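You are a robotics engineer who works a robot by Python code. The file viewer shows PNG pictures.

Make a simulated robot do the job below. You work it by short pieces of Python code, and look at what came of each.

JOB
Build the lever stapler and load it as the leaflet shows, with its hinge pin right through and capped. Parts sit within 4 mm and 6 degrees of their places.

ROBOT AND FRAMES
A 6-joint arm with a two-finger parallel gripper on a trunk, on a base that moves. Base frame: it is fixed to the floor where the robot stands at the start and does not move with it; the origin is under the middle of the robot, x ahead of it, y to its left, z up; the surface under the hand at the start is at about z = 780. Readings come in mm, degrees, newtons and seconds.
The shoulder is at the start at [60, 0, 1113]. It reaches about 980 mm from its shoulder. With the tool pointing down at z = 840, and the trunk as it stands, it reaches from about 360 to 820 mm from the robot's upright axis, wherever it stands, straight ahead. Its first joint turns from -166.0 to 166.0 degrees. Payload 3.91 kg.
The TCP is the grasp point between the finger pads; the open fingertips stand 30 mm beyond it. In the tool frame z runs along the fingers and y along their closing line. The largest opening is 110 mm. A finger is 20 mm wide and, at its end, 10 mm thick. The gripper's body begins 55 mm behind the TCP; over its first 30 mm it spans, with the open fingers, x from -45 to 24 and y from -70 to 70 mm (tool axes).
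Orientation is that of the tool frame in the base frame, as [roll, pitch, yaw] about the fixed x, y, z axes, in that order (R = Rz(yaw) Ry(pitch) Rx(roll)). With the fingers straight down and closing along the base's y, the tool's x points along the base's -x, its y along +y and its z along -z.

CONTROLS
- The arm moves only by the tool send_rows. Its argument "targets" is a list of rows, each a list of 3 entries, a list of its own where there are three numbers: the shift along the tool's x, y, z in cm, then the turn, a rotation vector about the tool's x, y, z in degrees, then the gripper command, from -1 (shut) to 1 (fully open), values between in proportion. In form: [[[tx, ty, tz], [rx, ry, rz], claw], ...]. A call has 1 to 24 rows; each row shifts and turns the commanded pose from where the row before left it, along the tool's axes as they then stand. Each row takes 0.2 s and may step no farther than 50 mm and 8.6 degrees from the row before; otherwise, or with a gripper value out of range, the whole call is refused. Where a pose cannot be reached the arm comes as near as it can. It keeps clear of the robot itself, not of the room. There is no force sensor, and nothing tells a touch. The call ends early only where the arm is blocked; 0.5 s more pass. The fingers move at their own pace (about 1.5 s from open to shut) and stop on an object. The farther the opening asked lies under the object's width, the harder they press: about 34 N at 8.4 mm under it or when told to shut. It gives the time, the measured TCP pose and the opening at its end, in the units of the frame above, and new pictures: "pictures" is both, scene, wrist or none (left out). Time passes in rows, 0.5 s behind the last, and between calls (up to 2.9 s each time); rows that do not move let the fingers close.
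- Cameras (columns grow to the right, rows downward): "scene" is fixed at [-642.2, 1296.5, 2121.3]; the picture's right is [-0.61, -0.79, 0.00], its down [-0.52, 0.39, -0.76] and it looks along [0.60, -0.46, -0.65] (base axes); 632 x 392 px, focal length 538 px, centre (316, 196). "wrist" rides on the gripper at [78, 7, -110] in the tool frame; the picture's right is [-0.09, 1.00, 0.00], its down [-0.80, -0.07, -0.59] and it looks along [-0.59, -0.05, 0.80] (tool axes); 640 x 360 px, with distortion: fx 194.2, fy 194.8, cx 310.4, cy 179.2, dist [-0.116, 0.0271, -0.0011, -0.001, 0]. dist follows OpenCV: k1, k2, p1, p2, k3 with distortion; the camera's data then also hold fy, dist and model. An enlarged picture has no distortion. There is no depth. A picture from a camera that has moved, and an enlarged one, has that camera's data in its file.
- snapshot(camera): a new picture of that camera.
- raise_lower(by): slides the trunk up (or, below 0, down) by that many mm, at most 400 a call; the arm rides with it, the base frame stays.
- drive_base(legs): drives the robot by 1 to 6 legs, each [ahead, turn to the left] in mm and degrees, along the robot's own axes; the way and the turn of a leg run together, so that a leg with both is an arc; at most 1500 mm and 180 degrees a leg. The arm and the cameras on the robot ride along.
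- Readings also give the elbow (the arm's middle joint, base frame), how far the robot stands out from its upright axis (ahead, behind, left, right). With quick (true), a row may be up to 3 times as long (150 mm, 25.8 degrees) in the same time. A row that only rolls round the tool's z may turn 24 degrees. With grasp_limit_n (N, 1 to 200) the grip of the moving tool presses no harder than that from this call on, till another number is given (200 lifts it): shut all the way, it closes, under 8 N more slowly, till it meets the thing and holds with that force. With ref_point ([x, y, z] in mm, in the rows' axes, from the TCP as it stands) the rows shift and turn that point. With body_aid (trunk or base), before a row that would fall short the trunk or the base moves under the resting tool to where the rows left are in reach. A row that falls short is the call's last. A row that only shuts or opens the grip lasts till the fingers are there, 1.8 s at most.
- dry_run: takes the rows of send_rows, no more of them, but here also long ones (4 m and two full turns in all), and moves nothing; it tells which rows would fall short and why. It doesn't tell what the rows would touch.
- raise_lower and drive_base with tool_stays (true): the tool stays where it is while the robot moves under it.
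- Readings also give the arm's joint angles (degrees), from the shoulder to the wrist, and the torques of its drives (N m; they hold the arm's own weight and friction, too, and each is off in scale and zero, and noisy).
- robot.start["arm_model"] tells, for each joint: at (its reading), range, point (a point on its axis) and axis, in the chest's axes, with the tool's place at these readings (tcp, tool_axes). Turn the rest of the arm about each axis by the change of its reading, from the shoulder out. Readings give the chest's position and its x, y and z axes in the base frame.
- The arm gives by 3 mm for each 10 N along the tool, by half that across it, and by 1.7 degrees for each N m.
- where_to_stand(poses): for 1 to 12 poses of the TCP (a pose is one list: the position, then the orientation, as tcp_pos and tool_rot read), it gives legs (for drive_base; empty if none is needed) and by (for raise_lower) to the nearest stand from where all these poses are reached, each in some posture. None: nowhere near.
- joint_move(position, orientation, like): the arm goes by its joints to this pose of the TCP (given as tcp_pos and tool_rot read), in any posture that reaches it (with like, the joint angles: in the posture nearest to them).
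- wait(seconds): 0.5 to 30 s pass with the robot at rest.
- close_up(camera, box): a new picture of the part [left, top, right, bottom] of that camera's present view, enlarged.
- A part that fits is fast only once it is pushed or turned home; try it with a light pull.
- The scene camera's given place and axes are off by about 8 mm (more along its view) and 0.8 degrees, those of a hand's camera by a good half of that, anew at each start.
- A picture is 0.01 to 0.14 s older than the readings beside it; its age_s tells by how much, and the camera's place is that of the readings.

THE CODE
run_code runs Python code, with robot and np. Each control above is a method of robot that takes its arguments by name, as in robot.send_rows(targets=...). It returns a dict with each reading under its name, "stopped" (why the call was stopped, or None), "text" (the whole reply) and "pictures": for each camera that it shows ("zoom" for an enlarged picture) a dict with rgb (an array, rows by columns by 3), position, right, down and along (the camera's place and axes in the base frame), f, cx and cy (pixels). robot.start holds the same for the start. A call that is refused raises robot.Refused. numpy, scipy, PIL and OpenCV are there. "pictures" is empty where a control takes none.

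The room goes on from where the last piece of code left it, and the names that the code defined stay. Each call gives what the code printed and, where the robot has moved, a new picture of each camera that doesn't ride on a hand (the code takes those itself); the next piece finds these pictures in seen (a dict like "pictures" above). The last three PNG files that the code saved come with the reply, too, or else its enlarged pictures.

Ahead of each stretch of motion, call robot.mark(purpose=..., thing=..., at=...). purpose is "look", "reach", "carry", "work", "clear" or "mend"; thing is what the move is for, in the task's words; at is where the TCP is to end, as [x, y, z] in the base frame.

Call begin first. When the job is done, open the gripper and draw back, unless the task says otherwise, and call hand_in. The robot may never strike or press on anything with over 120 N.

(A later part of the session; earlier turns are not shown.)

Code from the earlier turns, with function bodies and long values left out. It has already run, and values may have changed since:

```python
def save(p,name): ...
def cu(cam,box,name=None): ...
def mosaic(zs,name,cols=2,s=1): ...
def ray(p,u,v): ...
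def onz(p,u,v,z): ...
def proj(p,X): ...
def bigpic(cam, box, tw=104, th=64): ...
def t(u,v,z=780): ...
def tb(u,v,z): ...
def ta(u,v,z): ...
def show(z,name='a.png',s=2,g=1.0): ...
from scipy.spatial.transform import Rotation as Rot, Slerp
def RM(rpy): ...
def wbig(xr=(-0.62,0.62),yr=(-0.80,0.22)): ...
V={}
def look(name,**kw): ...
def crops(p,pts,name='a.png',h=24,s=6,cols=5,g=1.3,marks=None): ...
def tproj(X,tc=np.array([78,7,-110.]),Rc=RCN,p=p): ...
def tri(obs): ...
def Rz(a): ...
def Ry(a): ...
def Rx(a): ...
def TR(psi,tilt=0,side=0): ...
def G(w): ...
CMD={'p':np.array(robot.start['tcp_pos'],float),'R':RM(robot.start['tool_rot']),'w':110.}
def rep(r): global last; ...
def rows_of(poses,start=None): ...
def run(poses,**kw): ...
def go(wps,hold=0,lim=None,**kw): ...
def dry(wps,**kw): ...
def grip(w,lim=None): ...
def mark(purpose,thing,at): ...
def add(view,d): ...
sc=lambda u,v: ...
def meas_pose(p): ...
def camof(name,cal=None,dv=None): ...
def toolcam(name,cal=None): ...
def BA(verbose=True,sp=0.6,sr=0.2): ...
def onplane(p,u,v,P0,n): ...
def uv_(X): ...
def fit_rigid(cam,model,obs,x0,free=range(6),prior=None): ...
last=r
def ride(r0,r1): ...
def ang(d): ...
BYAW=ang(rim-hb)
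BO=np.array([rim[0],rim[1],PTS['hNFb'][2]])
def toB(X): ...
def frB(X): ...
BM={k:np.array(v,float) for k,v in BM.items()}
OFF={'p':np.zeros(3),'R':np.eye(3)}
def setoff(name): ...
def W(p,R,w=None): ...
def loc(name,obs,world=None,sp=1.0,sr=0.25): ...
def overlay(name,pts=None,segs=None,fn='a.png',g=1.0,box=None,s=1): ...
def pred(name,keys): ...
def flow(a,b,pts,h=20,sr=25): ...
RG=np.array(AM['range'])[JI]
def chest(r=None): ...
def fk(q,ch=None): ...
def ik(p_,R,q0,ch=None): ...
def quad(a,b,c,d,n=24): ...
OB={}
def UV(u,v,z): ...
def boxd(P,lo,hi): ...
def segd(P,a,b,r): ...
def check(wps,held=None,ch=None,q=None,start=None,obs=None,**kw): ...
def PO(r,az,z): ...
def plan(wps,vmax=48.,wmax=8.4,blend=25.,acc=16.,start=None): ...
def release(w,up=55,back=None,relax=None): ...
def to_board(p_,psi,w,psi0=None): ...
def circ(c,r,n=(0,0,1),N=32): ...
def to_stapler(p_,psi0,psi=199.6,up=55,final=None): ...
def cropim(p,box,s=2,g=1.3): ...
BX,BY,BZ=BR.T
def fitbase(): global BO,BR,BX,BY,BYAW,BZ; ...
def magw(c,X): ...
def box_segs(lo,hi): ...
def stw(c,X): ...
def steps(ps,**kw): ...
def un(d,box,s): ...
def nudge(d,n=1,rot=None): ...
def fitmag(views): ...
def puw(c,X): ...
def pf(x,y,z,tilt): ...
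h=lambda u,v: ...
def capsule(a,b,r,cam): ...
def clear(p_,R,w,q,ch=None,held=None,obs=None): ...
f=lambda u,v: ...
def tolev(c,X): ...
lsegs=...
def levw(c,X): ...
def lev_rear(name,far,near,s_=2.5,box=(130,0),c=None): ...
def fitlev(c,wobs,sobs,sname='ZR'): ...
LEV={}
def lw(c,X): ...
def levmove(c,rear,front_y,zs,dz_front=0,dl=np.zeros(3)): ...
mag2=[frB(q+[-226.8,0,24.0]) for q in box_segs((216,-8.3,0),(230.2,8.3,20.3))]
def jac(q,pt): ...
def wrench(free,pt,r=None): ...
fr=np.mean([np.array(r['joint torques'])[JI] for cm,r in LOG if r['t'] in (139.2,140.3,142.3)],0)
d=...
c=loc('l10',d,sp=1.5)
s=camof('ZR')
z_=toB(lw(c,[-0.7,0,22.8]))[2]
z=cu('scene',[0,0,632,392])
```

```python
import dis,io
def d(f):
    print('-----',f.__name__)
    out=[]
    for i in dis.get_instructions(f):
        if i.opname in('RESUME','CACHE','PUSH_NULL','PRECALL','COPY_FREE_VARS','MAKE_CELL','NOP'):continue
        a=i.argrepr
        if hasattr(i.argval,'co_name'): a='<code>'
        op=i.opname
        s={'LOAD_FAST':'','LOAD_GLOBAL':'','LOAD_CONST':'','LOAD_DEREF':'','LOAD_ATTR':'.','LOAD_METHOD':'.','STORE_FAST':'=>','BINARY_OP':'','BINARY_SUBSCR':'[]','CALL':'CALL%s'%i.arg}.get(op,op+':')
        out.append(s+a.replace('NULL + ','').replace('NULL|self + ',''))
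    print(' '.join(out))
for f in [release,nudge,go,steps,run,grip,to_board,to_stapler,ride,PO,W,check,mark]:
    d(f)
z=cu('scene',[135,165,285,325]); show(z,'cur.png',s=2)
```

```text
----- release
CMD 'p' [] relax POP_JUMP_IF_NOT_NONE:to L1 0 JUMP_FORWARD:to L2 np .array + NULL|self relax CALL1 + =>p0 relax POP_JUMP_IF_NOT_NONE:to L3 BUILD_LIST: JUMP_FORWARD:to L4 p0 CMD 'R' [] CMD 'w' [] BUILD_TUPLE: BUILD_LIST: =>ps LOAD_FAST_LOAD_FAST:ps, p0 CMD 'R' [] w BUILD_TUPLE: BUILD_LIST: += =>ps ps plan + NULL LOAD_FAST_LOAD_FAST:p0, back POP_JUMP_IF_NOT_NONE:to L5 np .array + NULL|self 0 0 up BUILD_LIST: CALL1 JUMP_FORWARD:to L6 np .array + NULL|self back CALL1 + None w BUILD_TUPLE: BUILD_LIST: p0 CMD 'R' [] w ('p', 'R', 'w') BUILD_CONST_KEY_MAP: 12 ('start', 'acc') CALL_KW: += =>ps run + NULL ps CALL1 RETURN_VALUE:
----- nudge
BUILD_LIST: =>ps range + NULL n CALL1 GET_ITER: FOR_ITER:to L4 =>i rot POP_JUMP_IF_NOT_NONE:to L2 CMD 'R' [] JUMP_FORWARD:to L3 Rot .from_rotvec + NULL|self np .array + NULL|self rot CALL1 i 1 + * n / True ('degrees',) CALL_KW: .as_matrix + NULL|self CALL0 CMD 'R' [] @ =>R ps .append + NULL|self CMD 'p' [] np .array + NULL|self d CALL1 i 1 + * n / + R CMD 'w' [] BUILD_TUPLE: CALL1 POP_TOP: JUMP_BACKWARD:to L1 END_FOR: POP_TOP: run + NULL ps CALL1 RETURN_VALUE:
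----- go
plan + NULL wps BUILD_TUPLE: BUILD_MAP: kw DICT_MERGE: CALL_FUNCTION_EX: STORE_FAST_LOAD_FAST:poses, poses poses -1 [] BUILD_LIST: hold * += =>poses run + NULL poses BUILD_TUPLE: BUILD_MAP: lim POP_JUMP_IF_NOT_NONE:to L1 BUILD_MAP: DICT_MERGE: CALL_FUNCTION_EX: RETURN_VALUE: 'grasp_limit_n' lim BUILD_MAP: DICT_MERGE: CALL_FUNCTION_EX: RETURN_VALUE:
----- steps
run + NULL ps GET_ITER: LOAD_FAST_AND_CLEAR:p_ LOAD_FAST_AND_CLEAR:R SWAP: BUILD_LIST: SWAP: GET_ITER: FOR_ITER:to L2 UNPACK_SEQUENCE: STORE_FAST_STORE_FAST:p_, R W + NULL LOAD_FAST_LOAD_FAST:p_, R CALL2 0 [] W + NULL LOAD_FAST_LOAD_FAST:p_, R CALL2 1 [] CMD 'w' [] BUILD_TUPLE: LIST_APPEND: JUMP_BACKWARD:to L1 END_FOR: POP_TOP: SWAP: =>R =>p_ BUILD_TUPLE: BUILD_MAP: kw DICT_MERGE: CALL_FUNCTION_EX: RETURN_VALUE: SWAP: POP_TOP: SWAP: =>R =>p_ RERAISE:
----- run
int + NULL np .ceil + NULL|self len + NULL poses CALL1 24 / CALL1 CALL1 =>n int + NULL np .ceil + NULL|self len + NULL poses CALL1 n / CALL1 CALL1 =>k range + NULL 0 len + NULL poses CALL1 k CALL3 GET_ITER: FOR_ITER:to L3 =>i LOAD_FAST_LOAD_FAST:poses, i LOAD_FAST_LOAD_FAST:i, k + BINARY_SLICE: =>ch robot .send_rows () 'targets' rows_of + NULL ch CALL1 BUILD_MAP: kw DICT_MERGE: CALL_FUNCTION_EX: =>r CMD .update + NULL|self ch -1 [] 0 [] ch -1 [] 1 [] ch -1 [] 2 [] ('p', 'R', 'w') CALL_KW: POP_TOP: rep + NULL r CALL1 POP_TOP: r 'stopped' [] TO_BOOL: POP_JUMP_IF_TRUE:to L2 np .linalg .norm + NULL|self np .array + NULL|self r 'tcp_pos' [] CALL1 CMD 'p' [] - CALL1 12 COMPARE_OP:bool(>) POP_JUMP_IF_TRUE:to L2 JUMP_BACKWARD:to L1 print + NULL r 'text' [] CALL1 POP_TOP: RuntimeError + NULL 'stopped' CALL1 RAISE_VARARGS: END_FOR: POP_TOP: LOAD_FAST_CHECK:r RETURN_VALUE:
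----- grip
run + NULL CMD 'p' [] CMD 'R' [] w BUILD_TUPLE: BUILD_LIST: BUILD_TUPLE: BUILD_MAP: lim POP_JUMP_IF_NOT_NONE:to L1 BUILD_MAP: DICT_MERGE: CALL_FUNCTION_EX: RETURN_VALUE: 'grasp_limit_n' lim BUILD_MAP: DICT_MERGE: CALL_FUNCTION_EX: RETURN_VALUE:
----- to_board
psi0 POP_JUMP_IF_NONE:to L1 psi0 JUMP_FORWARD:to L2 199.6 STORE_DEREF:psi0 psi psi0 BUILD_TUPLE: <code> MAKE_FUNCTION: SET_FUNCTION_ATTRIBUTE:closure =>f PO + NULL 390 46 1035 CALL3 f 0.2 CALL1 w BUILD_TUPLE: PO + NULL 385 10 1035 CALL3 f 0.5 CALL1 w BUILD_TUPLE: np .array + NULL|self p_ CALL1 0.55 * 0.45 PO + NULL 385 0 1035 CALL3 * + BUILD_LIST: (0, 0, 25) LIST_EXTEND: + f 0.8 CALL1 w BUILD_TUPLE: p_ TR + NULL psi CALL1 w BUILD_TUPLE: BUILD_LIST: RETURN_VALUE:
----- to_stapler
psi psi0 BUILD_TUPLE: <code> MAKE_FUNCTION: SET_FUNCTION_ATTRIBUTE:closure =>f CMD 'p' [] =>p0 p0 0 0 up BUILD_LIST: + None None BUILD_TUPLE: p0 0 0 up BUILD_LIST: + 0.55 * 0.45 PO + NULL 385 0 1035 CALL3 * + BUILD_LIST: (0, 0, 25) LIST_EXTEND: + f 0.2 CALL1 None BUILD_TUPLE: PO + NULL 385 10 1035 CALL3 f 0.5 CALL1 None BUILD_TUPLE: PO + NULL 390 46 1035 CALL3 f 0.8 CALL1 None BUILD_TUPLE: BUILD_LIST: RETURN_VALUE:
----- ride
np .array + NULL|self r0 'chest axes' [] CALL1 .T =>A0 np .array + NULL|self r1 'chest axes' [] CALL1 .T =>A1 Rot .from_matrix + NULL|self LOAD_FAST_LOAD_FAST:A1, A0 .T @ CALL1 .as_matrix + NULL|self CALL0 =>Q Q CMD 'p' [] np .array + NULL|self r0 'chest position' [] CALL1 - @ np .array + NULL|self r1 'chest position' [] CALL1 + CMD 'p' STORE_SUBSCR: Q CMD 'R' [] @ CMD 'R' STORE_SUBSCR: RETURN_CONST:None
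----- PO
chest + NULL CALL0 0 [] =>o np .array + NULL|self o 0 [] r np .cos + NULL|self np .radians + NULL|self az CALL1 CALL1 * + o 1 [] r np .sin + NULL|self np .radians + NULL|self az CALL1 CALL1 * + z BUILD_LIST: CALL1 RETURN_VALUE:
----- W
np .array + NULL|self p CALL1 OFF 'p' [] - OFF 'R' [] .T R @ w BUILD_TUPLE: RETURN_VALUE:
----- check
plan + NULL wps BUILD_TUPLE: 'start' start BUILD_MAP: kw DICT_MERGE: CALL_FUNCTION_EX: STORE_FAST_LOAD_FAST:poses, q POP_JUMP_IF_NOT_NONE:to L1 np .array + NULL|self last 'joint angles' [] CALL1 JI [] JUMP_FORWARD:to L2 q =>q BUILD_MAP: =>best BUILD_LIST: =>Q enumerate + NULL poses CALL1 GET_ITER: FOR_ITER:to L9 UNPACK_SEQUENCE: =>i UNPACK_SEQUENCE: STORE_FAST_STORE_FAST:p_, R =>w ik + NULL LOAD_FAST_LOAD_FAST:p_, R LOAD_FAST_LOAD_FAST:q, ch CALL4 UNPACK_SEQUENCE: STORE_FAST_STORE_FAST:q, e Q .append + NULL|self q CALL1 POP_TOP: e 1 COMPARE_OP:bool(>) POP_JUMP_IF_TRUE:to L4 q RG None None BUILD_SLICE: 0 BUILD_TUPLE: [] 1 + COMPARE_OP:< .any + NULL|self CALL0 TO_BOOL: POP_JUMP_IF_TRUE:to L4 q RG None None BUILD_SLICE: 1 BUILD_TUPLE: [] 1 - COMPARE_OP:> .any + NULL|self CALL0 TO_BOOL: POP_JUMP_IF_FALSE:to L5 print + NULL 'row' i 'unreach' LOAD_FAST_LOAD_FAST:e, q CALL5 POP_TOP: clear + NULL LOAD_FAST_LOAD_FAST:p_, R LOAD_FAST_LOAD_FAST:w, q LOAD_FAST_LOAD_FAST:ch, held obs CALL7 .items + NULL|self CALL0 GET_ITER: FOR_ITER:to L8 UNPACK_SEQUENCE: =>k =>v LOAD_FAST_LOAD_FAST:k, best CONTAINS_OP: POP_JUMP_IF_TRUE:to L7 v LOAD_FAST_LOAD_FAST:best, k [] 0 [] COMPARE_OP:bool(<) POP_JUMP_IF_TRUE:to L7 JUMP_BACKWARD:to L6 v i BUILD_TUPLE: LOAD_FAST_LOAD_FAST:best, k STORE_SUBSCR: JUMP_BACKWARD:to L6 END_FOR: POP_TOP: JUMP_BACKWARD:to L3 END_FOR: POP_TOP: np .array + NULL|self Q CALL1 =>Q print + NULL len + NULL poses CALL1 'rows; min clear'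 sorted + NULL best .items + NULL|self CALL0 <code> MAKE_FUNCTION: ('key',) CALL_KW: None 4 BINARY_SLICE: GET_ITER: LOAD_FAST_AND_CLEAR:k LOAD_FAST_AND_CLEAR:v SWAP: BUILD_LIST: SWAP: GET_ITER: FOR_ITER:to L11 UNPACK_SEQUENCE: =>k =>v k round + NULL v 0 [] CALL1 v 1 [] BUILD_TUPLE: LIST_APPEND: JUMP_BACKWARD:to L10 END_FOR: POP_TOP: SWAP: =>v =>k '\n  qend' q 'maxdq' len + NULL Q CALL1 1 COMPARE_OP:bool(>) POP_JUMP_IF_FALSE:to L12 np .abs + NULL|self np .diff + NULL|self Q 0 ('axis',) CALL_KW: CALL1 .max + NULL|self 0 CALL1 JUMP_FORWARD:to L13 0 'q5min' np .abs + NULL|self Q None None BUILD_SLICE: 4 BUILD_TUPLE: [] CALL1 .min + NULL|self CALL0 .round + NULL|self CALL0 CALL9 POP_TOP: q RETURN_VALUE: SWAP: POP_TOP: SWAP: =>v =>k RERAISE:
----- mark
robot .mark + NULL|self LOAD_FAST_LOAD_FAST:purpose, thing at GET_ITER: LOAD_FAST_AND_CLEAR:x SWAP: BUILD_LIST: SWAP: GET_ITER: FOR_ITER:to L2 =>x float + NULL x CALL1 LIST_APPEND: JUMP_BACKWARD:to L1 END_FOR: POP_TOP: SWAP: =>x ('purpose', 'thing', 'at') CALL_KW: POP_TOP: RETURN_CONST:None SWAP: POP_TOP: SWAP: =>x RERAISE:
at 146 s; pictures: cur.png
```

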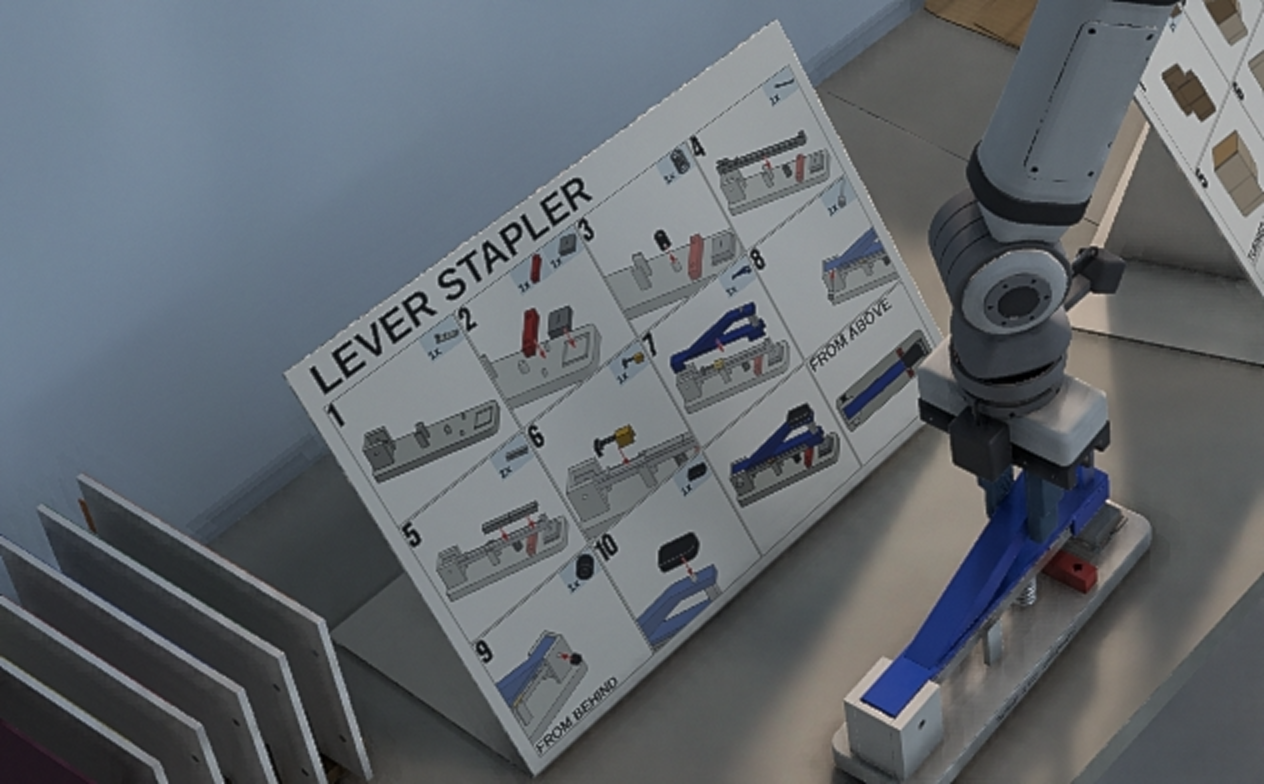

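```python
print(BX,BY,BO,BYAW)
rel=1.2*BX+0.5*BY
mark('clear','lever',np.array(last['tcp_pos'])+[0,0,65])
r=release(36,up=65,relax=rel)
look('k0')
V['ZK0']=cu('scene',[225,270,330,340])
print(V['k0']['rgb'].shape, CMD, last['tcp_pos'], last['tool_rot'])
show(V['ZK0'],'a.png',s=2)
show(V['k0'],'b.png',s=1)
```

```text
[ 0.3 -0.9 -0. ] [0.9 0.3 0. ] [337.8 615.7 797.8] -70.20938793137731
t 148.2 tcp [310.3, 685.5, 964.3] d [-1.5 -5.6  4.3] rot [-180.0, -2.1, -70.2] drot [-0.3 -0.1  0.1] w 36.9 stop None
   q [9.6, 37.0, 0.0, 115.2, -3.1, 29.3, -41.5] tq [0.81, -17.66, -1.14, -5.22, -0.12, 0.15, -0.19] chest [97.1, 199.4, 1182.0]
(1183, 1438, 3) {'p': array([311.8, 691.1, 960. ]), 'R': array([[ 0.3, -0.9,  0. ],
       [-0.9, -0.3, -0. ],
       [ 0. ,  0. , -1. ]]), 'w': 36.0} [310.3, 685.5, 964.3] [-180.0, -2.1, -70.2]
at 148 s; pictures: scene, a.png, b.png
```

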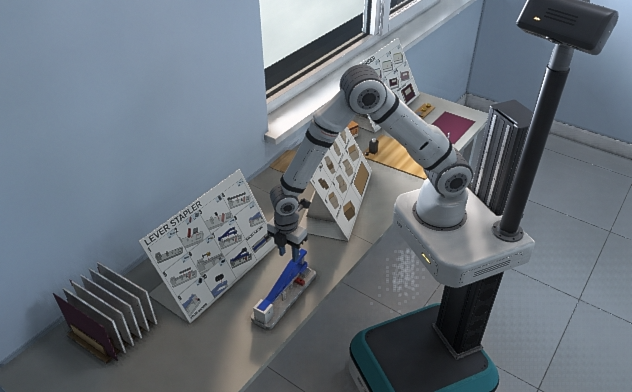

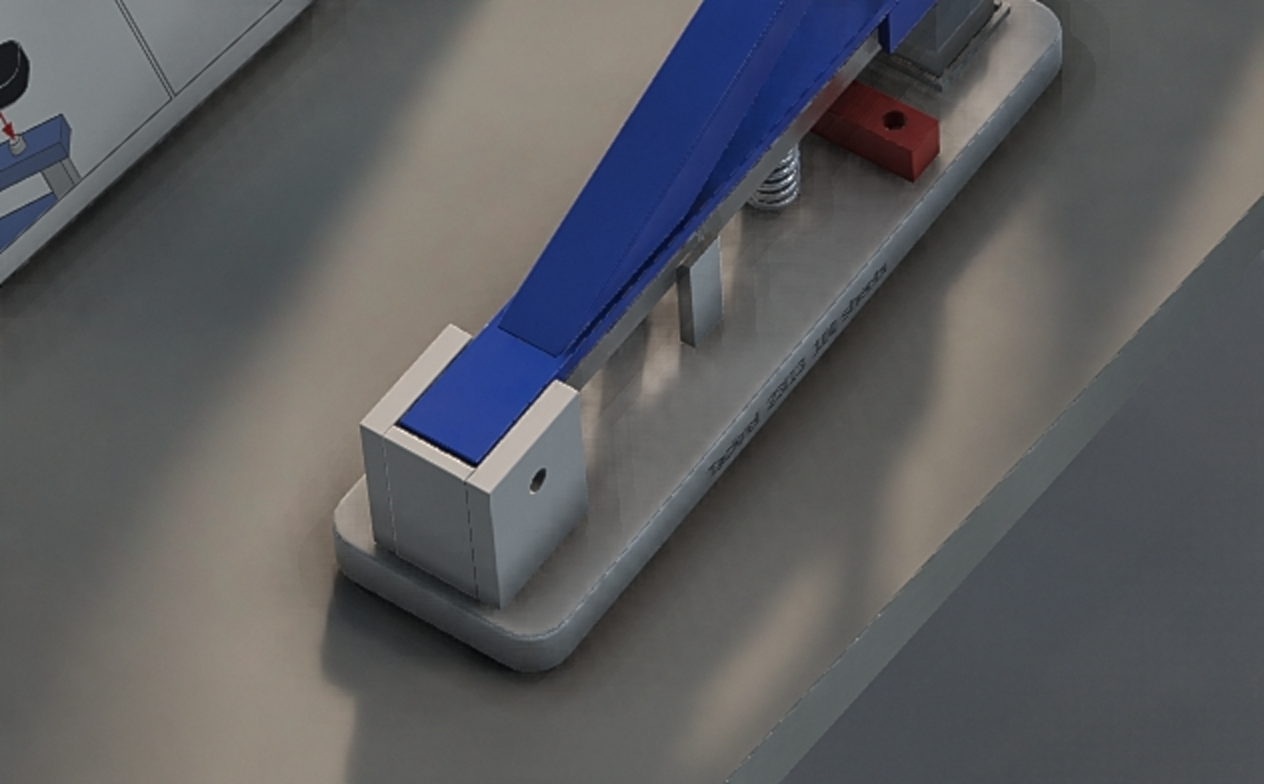

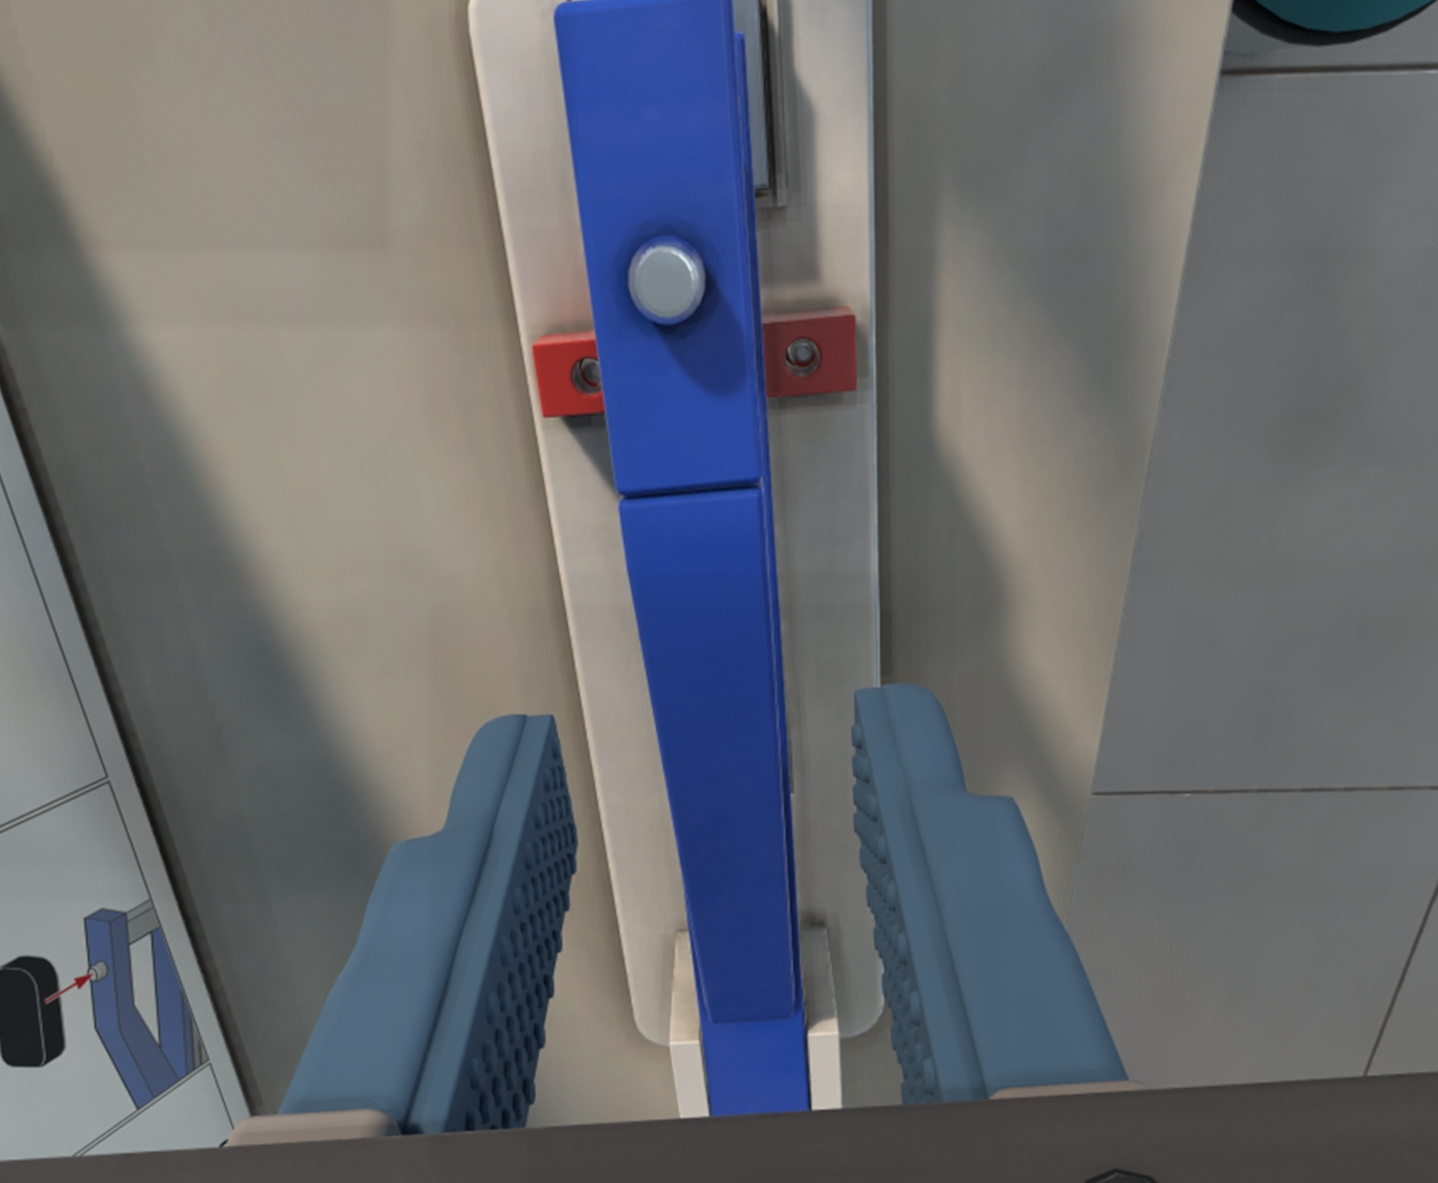

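```python
V['ZK1']=cu('scene',[247,295,289,325])
z=V['ZK1']; print(z['rgb'].shape,z['f'])
show(z,'a.png',s=2,g=1.2)
print({k:np.round(v,1) for k,v in BM.items()})
print(LEV)
```

```text
(392, 632, 3) 7036.5
{'rimFH': array([-18.4,  20.4,   2.9]), 'rimFF': array([18.4, 20.4,  2.9]), 'rimNH': array([-18.4, -20.4,   2.9]), 'rimNF': array([ 18.4, -20.4,   2.9]), 'hFB': array([-233.4,   21.2,   50.5]), 'hFF': array([-193.8,   21.2,   50.5]), 'hFFi': array([-193.9,   13.6,   50.5]), 'hNFi': array([-193.9,  -13.7,   50.5]), 'hNF': array([-193.7,  -21.1,   50.5]), 'hNB': array([-233.4,  -21.5,   50.5]), 'hNFb': array([-194.1,  -21.3,    0. ]), 'hFFb': array([-194.1,   21.3,    0. ]), 'hNBb': array([-233.3,  -21.3,    0. ]), 'hFBb': array([-233.3,   21.3,    0. ]), 'pegF': array([-44.2,  22.1,  10. ]), 'pegN': array([-44.2, -22.1,  10. ]), 'pegS': array([-76.4,   0. ,  14.9]), 'gFH': array([-133.2,   13.9,   34.6]), 'gFF': array([-119.6,   13.9,   34.6]), 'gNH': array([-133.2,  -13.9,   34.6]), 'gNF': array([-119.6,  -13.9,   34.6]), 'gFFb': array([-119.6,   13.9,    0. ]), 'gNFb': array([-119.6,  -13.9,    0. ]), 'hNi': array([-214.1,  -14.1,   34.1]), 'hFo': array([-213.6,   21.3,   34.4]), 'hNo': array([-213.6,  -21.3,   34.4]), 'hFi': array([-213.6,   13.9,   34.4]), 'rFH': array([-51.2,  33.3,  13.9]), 'rFF': array([-37.6,  33.2,  13.9]), 'rFHb': array([-51.3,  33.3,   0.3]), 'rFFb': array([-37.5,  33.2,   0.3]), 'rNH': array([-51.2, -32.6,  13.9]), 'rNF': array([-37.5, -32.7,  13.9]), 'nF': array([ 3.1,  7.8, 44.6]), 'nN': array([ 3. , -9.1, 44.6]), 'nFb': array([ 3.4,  8. , 24.3]), 'nNb': array([ 3.5, -8.8, 24.3]), 's1F': array([-58.6,   5.3,  38.6]), 's1N': array([-58.6,  -7. ,  38.6])}
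{'t': array([-153.9,   -1.2,   68.2]), 'R': array([[ 1.,  0.,  0.],
       [ 0., -1., -0.],
       [ 0.,  0., -1.]])}
at 148 s; pictures: a.png
```

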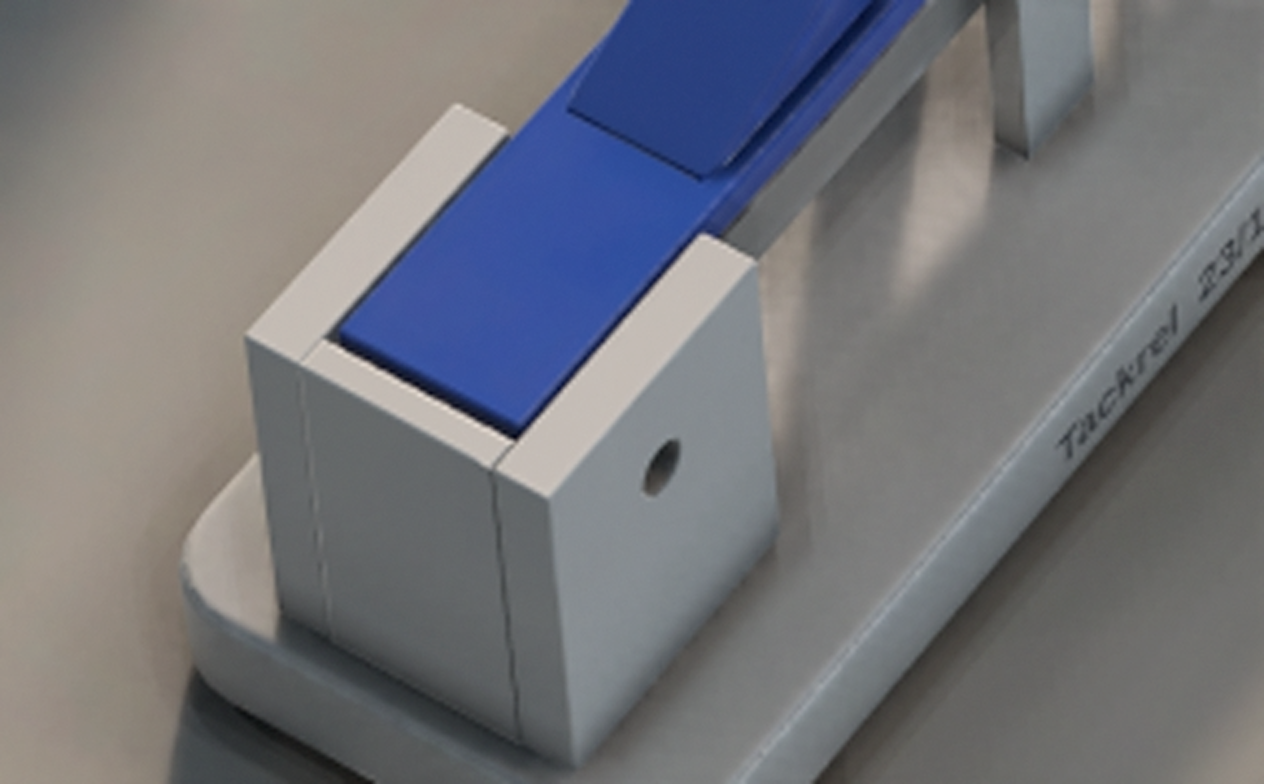

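```python
CMD['p']=CMD['p']+np.array([0,-4.5,3.8]); OFF['p']=np.zeros(3); print(OFF['R'])
print(RG)
PIN=np.array([709,-33,857.])
wps=to_board(PIN+[0,0,30+55],110,34,psi0=110)
for w_ in wps: print(np.round(w_[0]))
q=check(wps,acc=20)
# insertion pose
HOLE=frB([-213.9,-21.3,34.3]); print(HOLE)
RI=TR(199.8,-90); print(RI)
for dy in [-95,-80,-30]:
    for q0 in [q,np.array([30,60,90,90,90,0.]),np.array([30,60,90,-90,90,0.]),np.array([30,60,90,90,-90,0.]),np.array([30,60,90,-90,-90,0.])]:
        qq,e=ik(HOLE+BY*dy,RI,q0); print(dy,qq,round(e,2))
names=[k for k in V if k[0] in 'stpul' and k!='T']
zs=[]
for k in ['s0','s1','s6','s8','s9','s12','s13','p0','l0']:
    c=camof(k)
    try:
        uv=proj(c,PIN); print(k,np.round(uv),V[k]['rgb'].shape,np.round(np.linalg.norm(c['position']-PIN)))
    except Exception as e: print(k,e)
show(V['ZK1'],'a.png',s=1)
```

```text
[[ 1. -0. -0.]
 [ 0.  1.  0.]
 [ 0. -0.  1.]]
[[-164.  164.]
 [ -84.  118.]
 [   2.  147.]
 [-164.  164.]
 [-115.  115.]
 [-172.  172.]]
[ 368.  480. 1035.]
[ 476.  266. 1035.]
[ 607.   72. 1009.]
[709. -33. 942.]
20 rows; min clear [('cart-fing', 48, 6), ('holder-fing', 56, 19), ('cart-body', 70, 6), ('cart-cam', 114, 2)] 
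  qend [ 101.2   58.1   72.9    0.    49.  -136. ] maxdq [8.1 6.1 9.1 0.7 3.2 8.1] q5min 25.0
[245.3 809.8 832.1]
[[ 0.   0.3  0.9]
 [ 0.  -0.9  0.3]
 [ 1.   0.  -0. ]]
-95 [ -33.  -200.5  650.5   90.  -448.5 -270. ] 0.0
-95 [-33.   82.5  91.9 268.5  89.9  -5.5] 0.0
-95 [-33.   82.5  91.9 -91.5  89.9  -5.5] 0.0
-95 [-33.   82.5  91.9  88.5 -89.9 174.5] 0.0
-95 [-213.   189.7   91.9 -269.7   88.5  258.3] 0.0
-80 [ -31.2 -200.6  650.6   90.  -446.7 -270. ] 0.0
-80 [-31.2  82.5  91.8 266.7  89.7  -5.6] 0.0
-80 [-31.2  82.5  91.8 -93.3  89.7  -5.6] 0.0
-80 [-31.2  82.5  91.8  86.7 -89.7 174.4] 0.0
-80 [-211.2  189.8   91.8 -269.4   86.8  258.4] 0.0
-30 [ -25.3 -201.4  651.7  -90.1 -279.2  -89.7] 0.0
-30 [-25.3  82.7  90.8 260.8  89.   -6.4] 0.0
-30 [-25.3  82.7  90.8 -99.2  89.   -6.4] 0.0
-30 [-25.3  82.7  90.8  80.8 -89.  173.6] 0.0
-30 [-25.3  82.7  90.8 -99.2  89.   -6.4] 0.0
s0 [[1251.  872.]] (986, 1740, 3) 463.0
s1 [[ 946. 1100.]] (1102, 1972, 3) 328.0
s6 [[ 498. 1287.]] (1218, 1972, 3) 243.0
s8 [[1241. 1461.]] (1102, 1624, 3) 299.0
s9 [[1180. 1663.]] (1044, 1450, 3) 288.0
s12 [[541. 773.]] (986, 1392, 3) 172.0
s13 [[ 165. 1074.]] (928, 812, 3) 138.0
p0 [[1001. 2665.]] (1450, 1160, 3) 956.0
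l0 [[ 603. 1780.]] (1334, 1507, 3) 1091.0
at 148 s; pictures: a.png
```

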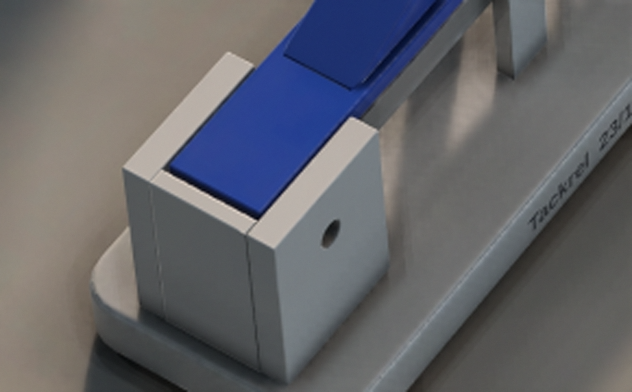

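```python
from PIL import Image
ims=[]
for k,h in [('s0',130),('s1',150),('s6',200),('s12',330),('s13',400)]:
    c=camof(k); uv=proj(c,[709,-20,830])[0]
    im=Image.fromarray(V[k]['rgb']).crop((int(uv[0]-h),int(uv[1]-h),int(uv[0]+h),int(uv[1]+h))).resize((600,600),Image.LANCZOS)
    ims.append(np.array(im))
ims.append(ims[0]*0)
M=np.vstack([np.hstack(ims[:3]),np.hstack(ims[3:])])
Image.fromarray(np.clip(255*(M/255.)**(1/1.3),0,255).astype(np.uint8)).save('a.png')
z=cu('scene',[196,196,246,256]); show(z,'b.png',s=2,g=1.2)
z=cu('scene',[235,200,275,255]); show(z,'c.png',s=2,g=1.2)
```

```text
at 148 s; pictures: a.png, b.png, c.png
```

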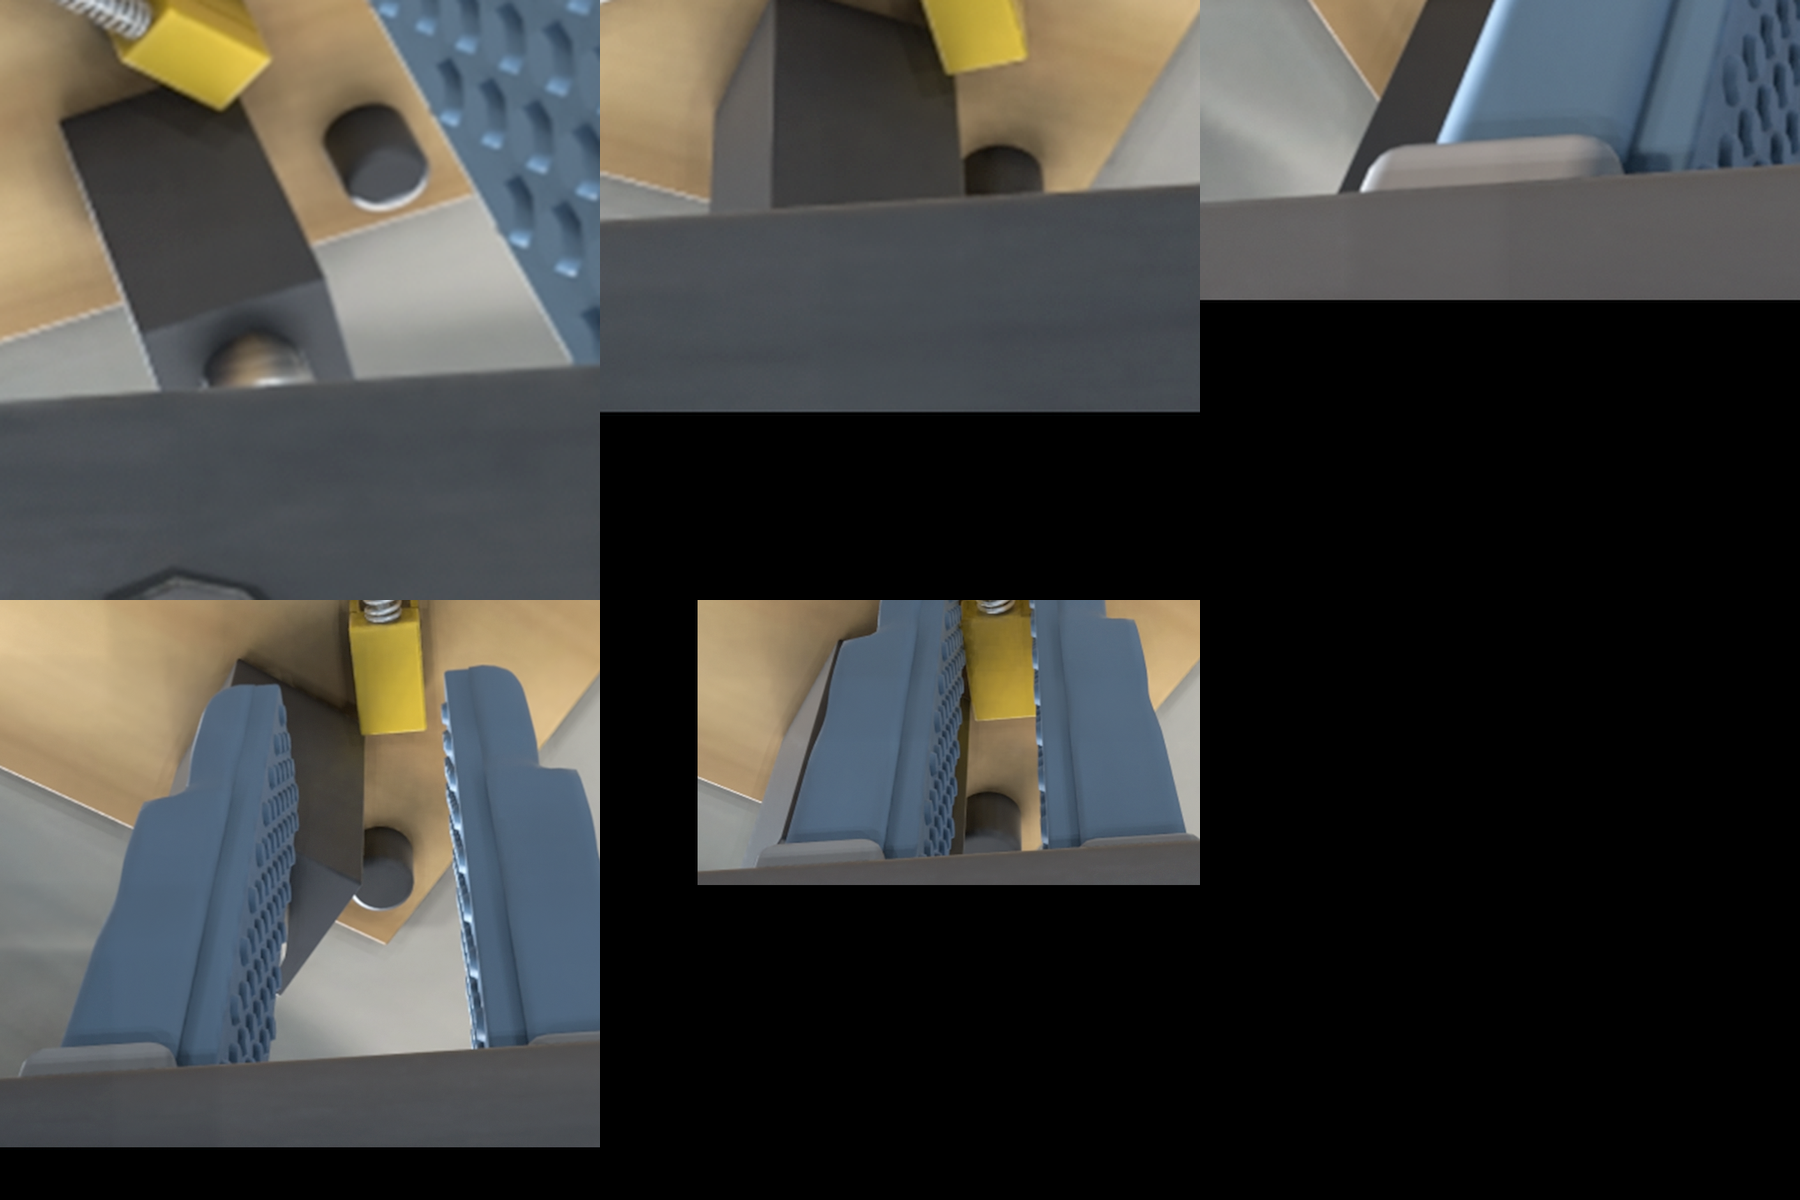

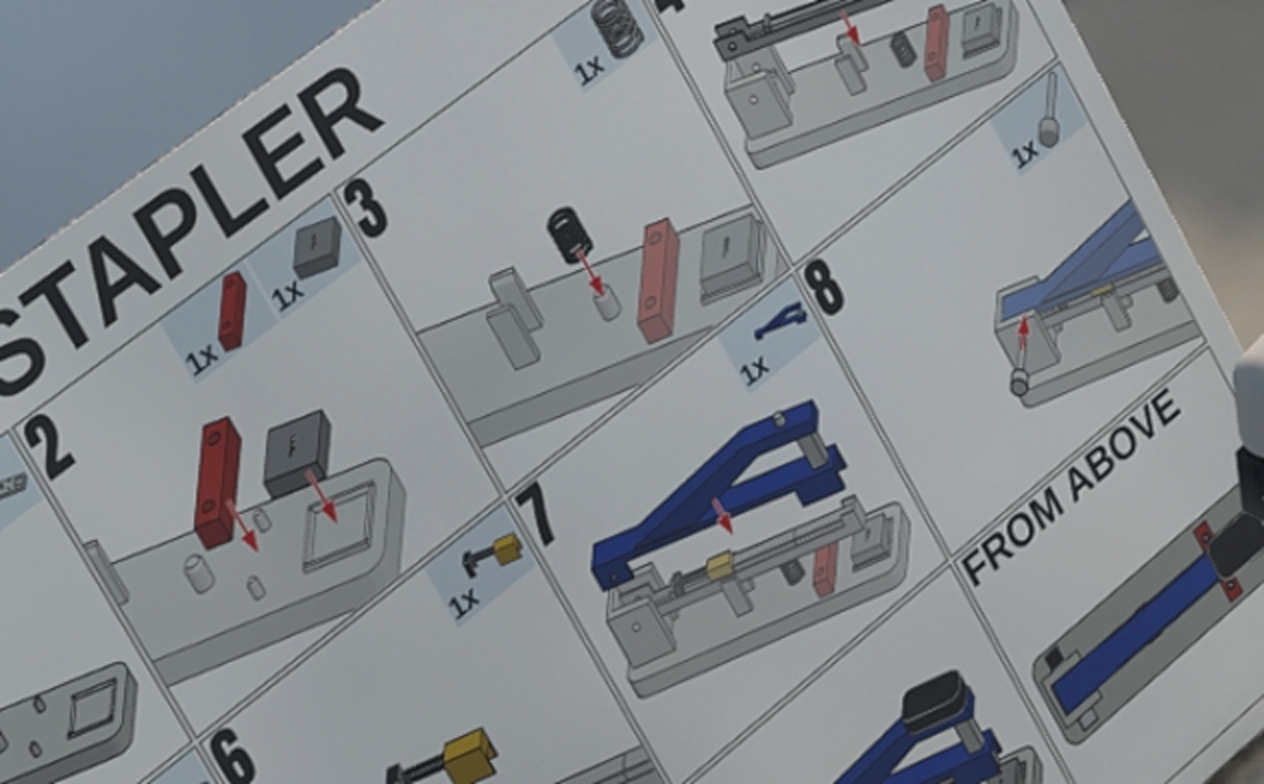

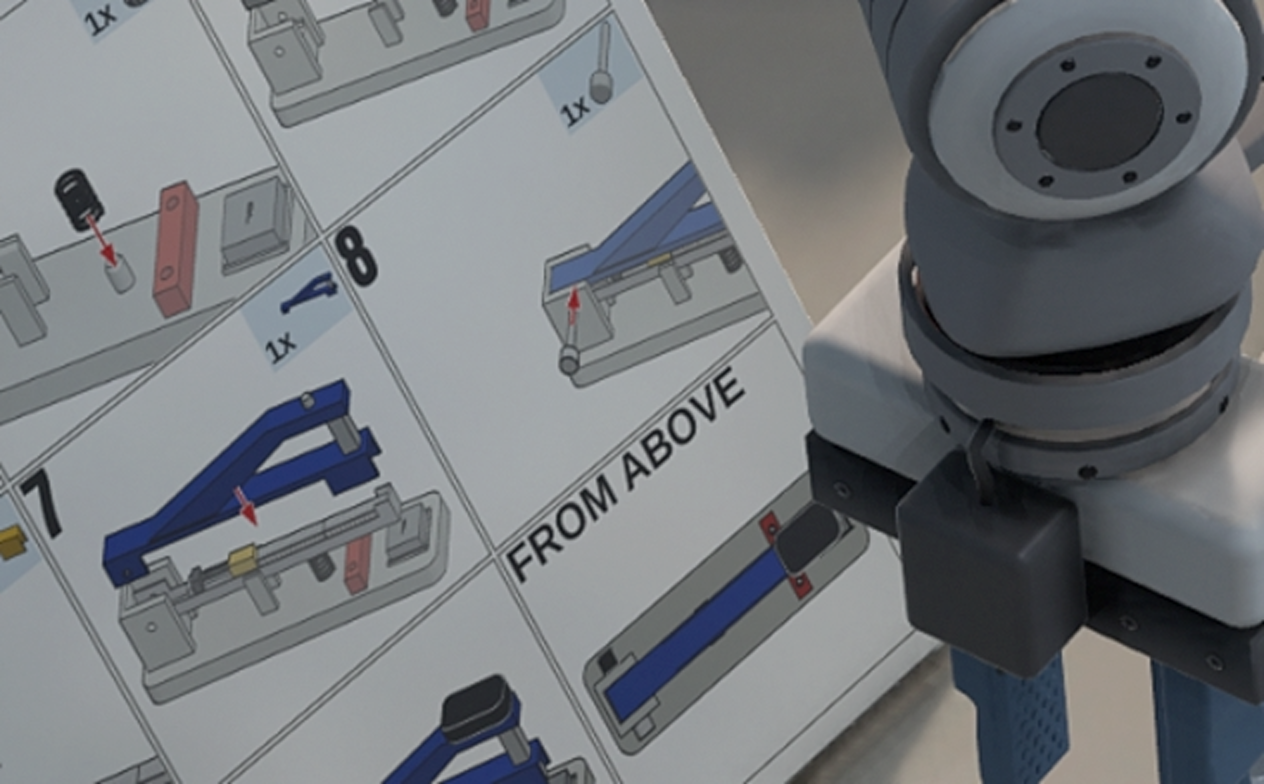

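```python
mark('reach','hinge pin',PIN+[0,0,20])
wps=to_board(PIN+[0,0,30+35],110,34,psi0=110)
check(wps,acc=20)
r=go(wps,acc=20)
look('n0')
show(V['n0'],'a.png',s=1,g=1.2)
c=camof('n0'); print(proj(c,[PIN,[708.1,3.4,800.6],[500,-163,805]]))
```

```text
20 rows; min clear [('holder-fing', 36, 19), ('cart-fing', 48, 6), ('cart-body', 64, 16), ('cart-cam', 114, 2)] 
  qend [ 101.2   60.    72.5    0.    47.5 -136. ] maxdq [8.2 6.2 9.1 0.7 3.1 8.2] q5min 25.0
t 152.6 tcp [712.2, -32.1, 928.6] d [3.2 0.9 6.6] rot [-179.7, -0.3, -69.8] drot [-0.2 -0.4  0.2] w 33.5 stop None
   q [101.0, 59.8, 0.0, 71.8, 0.0, 47.9, -135.8] tq [0.36, -25.09, -1.53, -7.13, -0.22, 0.01, -0.13] chest [97.1, 198.9, 1182.0]
[[ 735.7  645.2]
 [ 693.7  697.4]
 [2203.    96.3]]
at 153 s; pictures: scene, a.png
```

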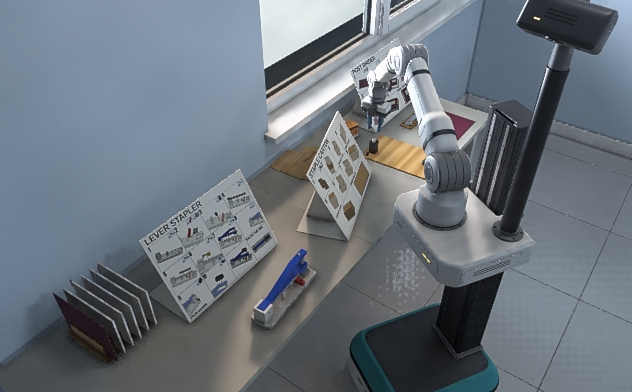

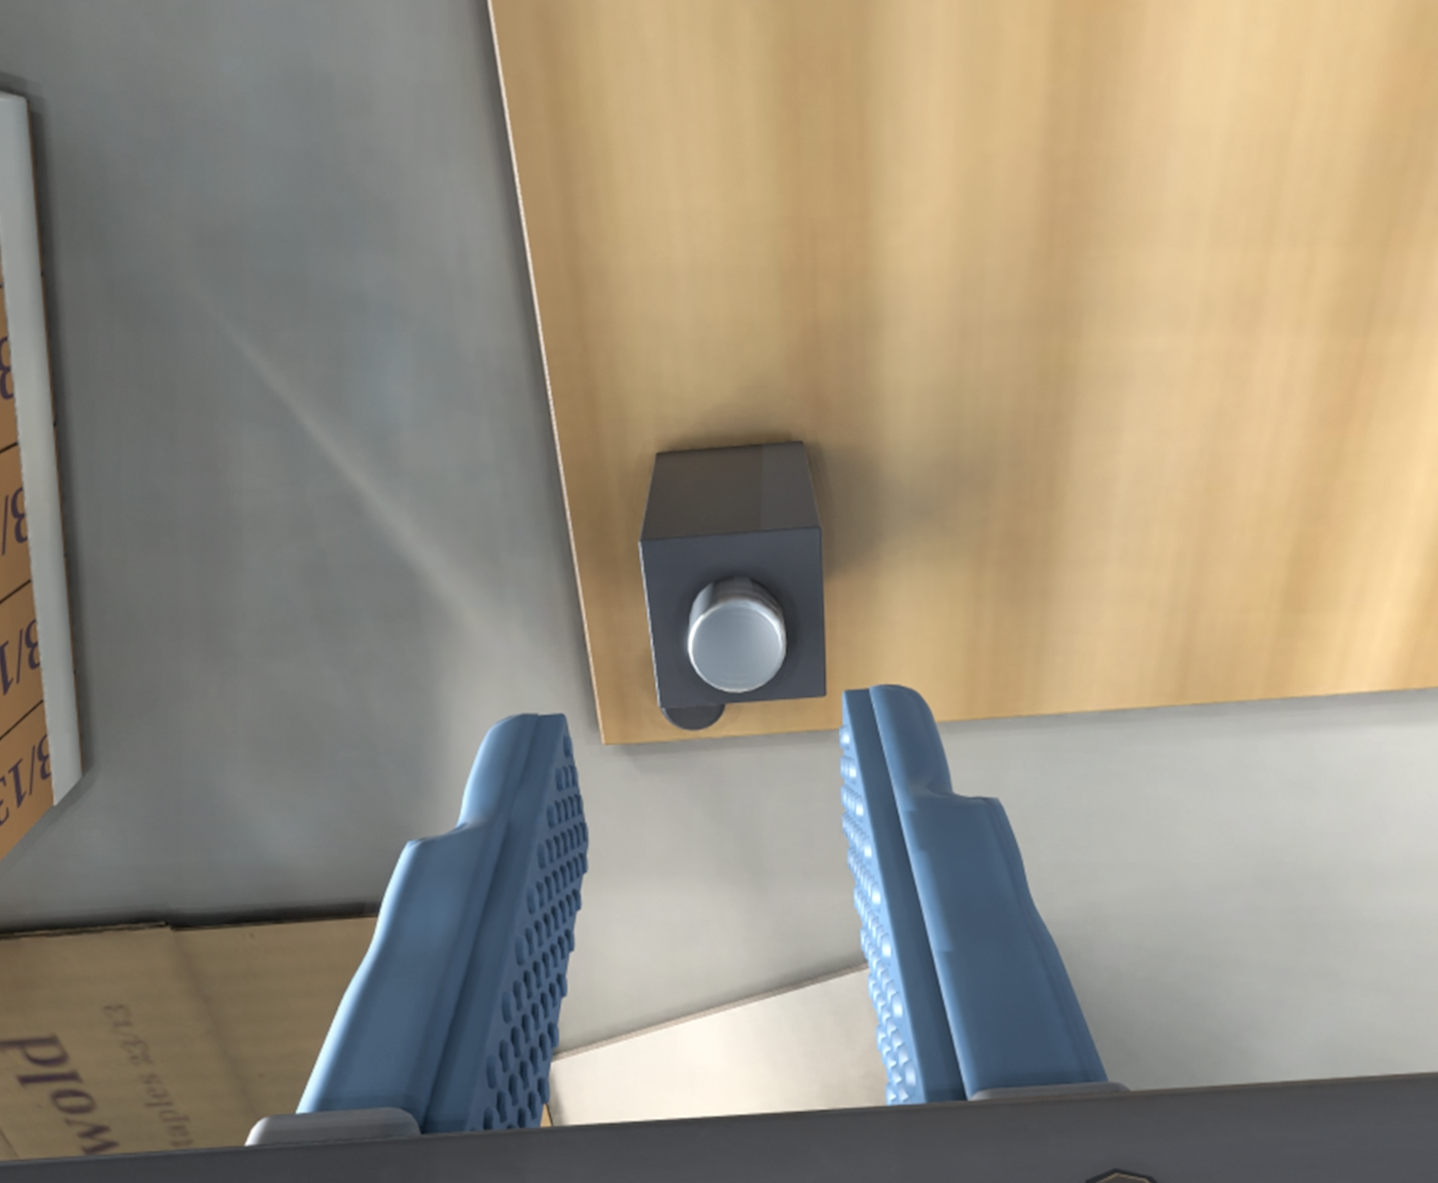

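```python
om=np.array([-0.25,-0.35,0.25])
CMD['R']=Rot.from_rotvec(om,degrees=True).as_matrix()@CMD['R']; CMD['p']=np.array(last['tcp_pos'],float); OFF['p']=np.zeros(3); OFF['R']=np.eye(3)
c=camof('n0')
H=np.array([(699.9,-51.2,844.9),(690.5,-24.1,844.9),(717.9,-14.4,844.9),(727.9,-42.2,844.9)])
segs=[H[[0,1,2,3,0]],circ(PIN,7.5),circ([708.1,3.4,800.6],7)]
try:
    overlay('n0',None,segs,fn='a.png',g=1.3,box=[600,410,880,760],s=3)
except Exception as e:
    print(e); d(overlay)
s=robot.snapshot(camera='wrist'); show(s['pictures']['wrist'],'b.png',s=2)
d(look); d(loc); d(camof)
```

```text
----- look
wbig + NULL () BUILD_MAP: kw DICT_MERGE: CALL_FUNCTION_EX: =>p np .array + NULL|self last 'tcp_pos' [] CALL1 p 'tcp' STORE_SUBSCR: np .array + NULL|self last 'tool_rot' [] CALL1 p 'rot' STORE_SUBSCR: last 'gripper_width' [] p 'w' STORE_SUBSCR: last 'joint angles' [] p 'q' STORE_SUBSCR: p V name STORE_SUBSCR: pickle .dump p open + NULL 'v_' name FORMAT_SIMPLE: '.pk' BUILD_STRING: 'wb' CALL2 CALL2 POP_TOP: p RETURN_VALUE:
----- loc
np .array + NULL|self obs GET_ITER: LOAD_FAST_AND_CLEAR:k SWAP: BUILD_LIST: SWAP: GET_ITER: FOR_ITER:to L4 STORE_FAST_LOAD_FAST:k, world POP_JUMP_IF_NONE:to L2 LOAD_FAST_LOAD_FAST:world, k [] JUMP_FORWARD:to L3 frB + NULL BM k [] CALL1 LIST_APPEND: JUMP_BACKWARD:to L1 END_FOR: POP_TOP: SWAP: =>k CALL1 STORE_DEREF:X np .array + NULL|self list + NULL obs .values + NULL|self CALL0 CALL1 float CALL2 STORE_DEREF:uv X name sp sr uv BUILD_TUPLE: <code> MAKE_FUNCTION: SET_FUNCTION_ATTRIBUTE:closure =>res least_squares + NULL res np .zeros + NULL|self 6 CALL1 'soft_l1' ('loss',) CALL_KW: STORE_FAST_LOAD_FAST:s, s .x DV name STORE_SUBSCR: camof + NULL name CALL1 =>c print + NULL 'dv' s .x .round + NULL|self 2 CALL1 'res' s .fun None -6 BINARY_SLICE: .round +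 NULL|self 1 CALL1 CALL4 POP_TOP: setoff + NULL name CALL1 POP_TOP: c RETURN_VALUE: SWAP: POP_TOP: SWAP: =>k RERAISE:
----- camof
cal COPY: TO_BOOL: POP_JUMP_IF_TRUE:to L1 POP_TOP: CAL =>cal V name [] =>p dict + NULL p CALL1 =>q 'tcp' p CONTAINS_OP: POP_JUMP_IF_FALSE:to L4 meas_pose + NULL p CALL1 UNPACK_SEQUENCE: STORE_FAST_STORE_FAST:t_, R dv POP_JUMP_IF_NOT_NONE:to L2 DV .get + NULL|self name np .zeros + NULL|self 6 CALL1 CALL2 JUMP_FORWARD:to L3 dv =>d LOAD_FAST_LOAD_FAST:t_, d None 3 BINARY_SLICE: + =>t_ Rot .from_rotvec + NULL|self d 3 None BINARY_SLICE: True ('degrees',) CALL_KW: .as_matrix + NULL|self CALL0 R @ =>R R Rot .from_rotvec + NULL|self cal 'rv' [] True ('degrees',) CALL_KW: .as_matrix + NULL|self CALL0 @ RCN @ =>Rc LOAD_FAST_LOAD_FAST:t_, R cal 'tc' [] @ + q 'position' STORE_SUBSCR: LOAD_FAST_LOAD_FAST:t_, q 'T' STORE_SUBSCR: LOAD_FAST_LOAD_FAST:R, q 'R' STORE_SUBSCR: JUMP_FORWARD:to L5 Rot .from_rotvec + NULL|self cal 'sr' [] True ('degrees',) CALL_KW: .as_matrix + NULL|self CALL0 np .stack + NULL|self p 'right' [] p 'down' [] p 'along' [] BUILD_LIST: 1 CALL2 @ =>Rc p 'position' [] cal 'sp' [] + q 'position' STORE_SUBSCR: Rc .T UNPACK_SEQUENCE: q 'right' STORE_SUBSCR: q 'down' STORE_SUBSCR: q 'along' STORE_SUBSCR: q RETURN_VALUE:
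at 153 s; pictures: a.png, b.png
```

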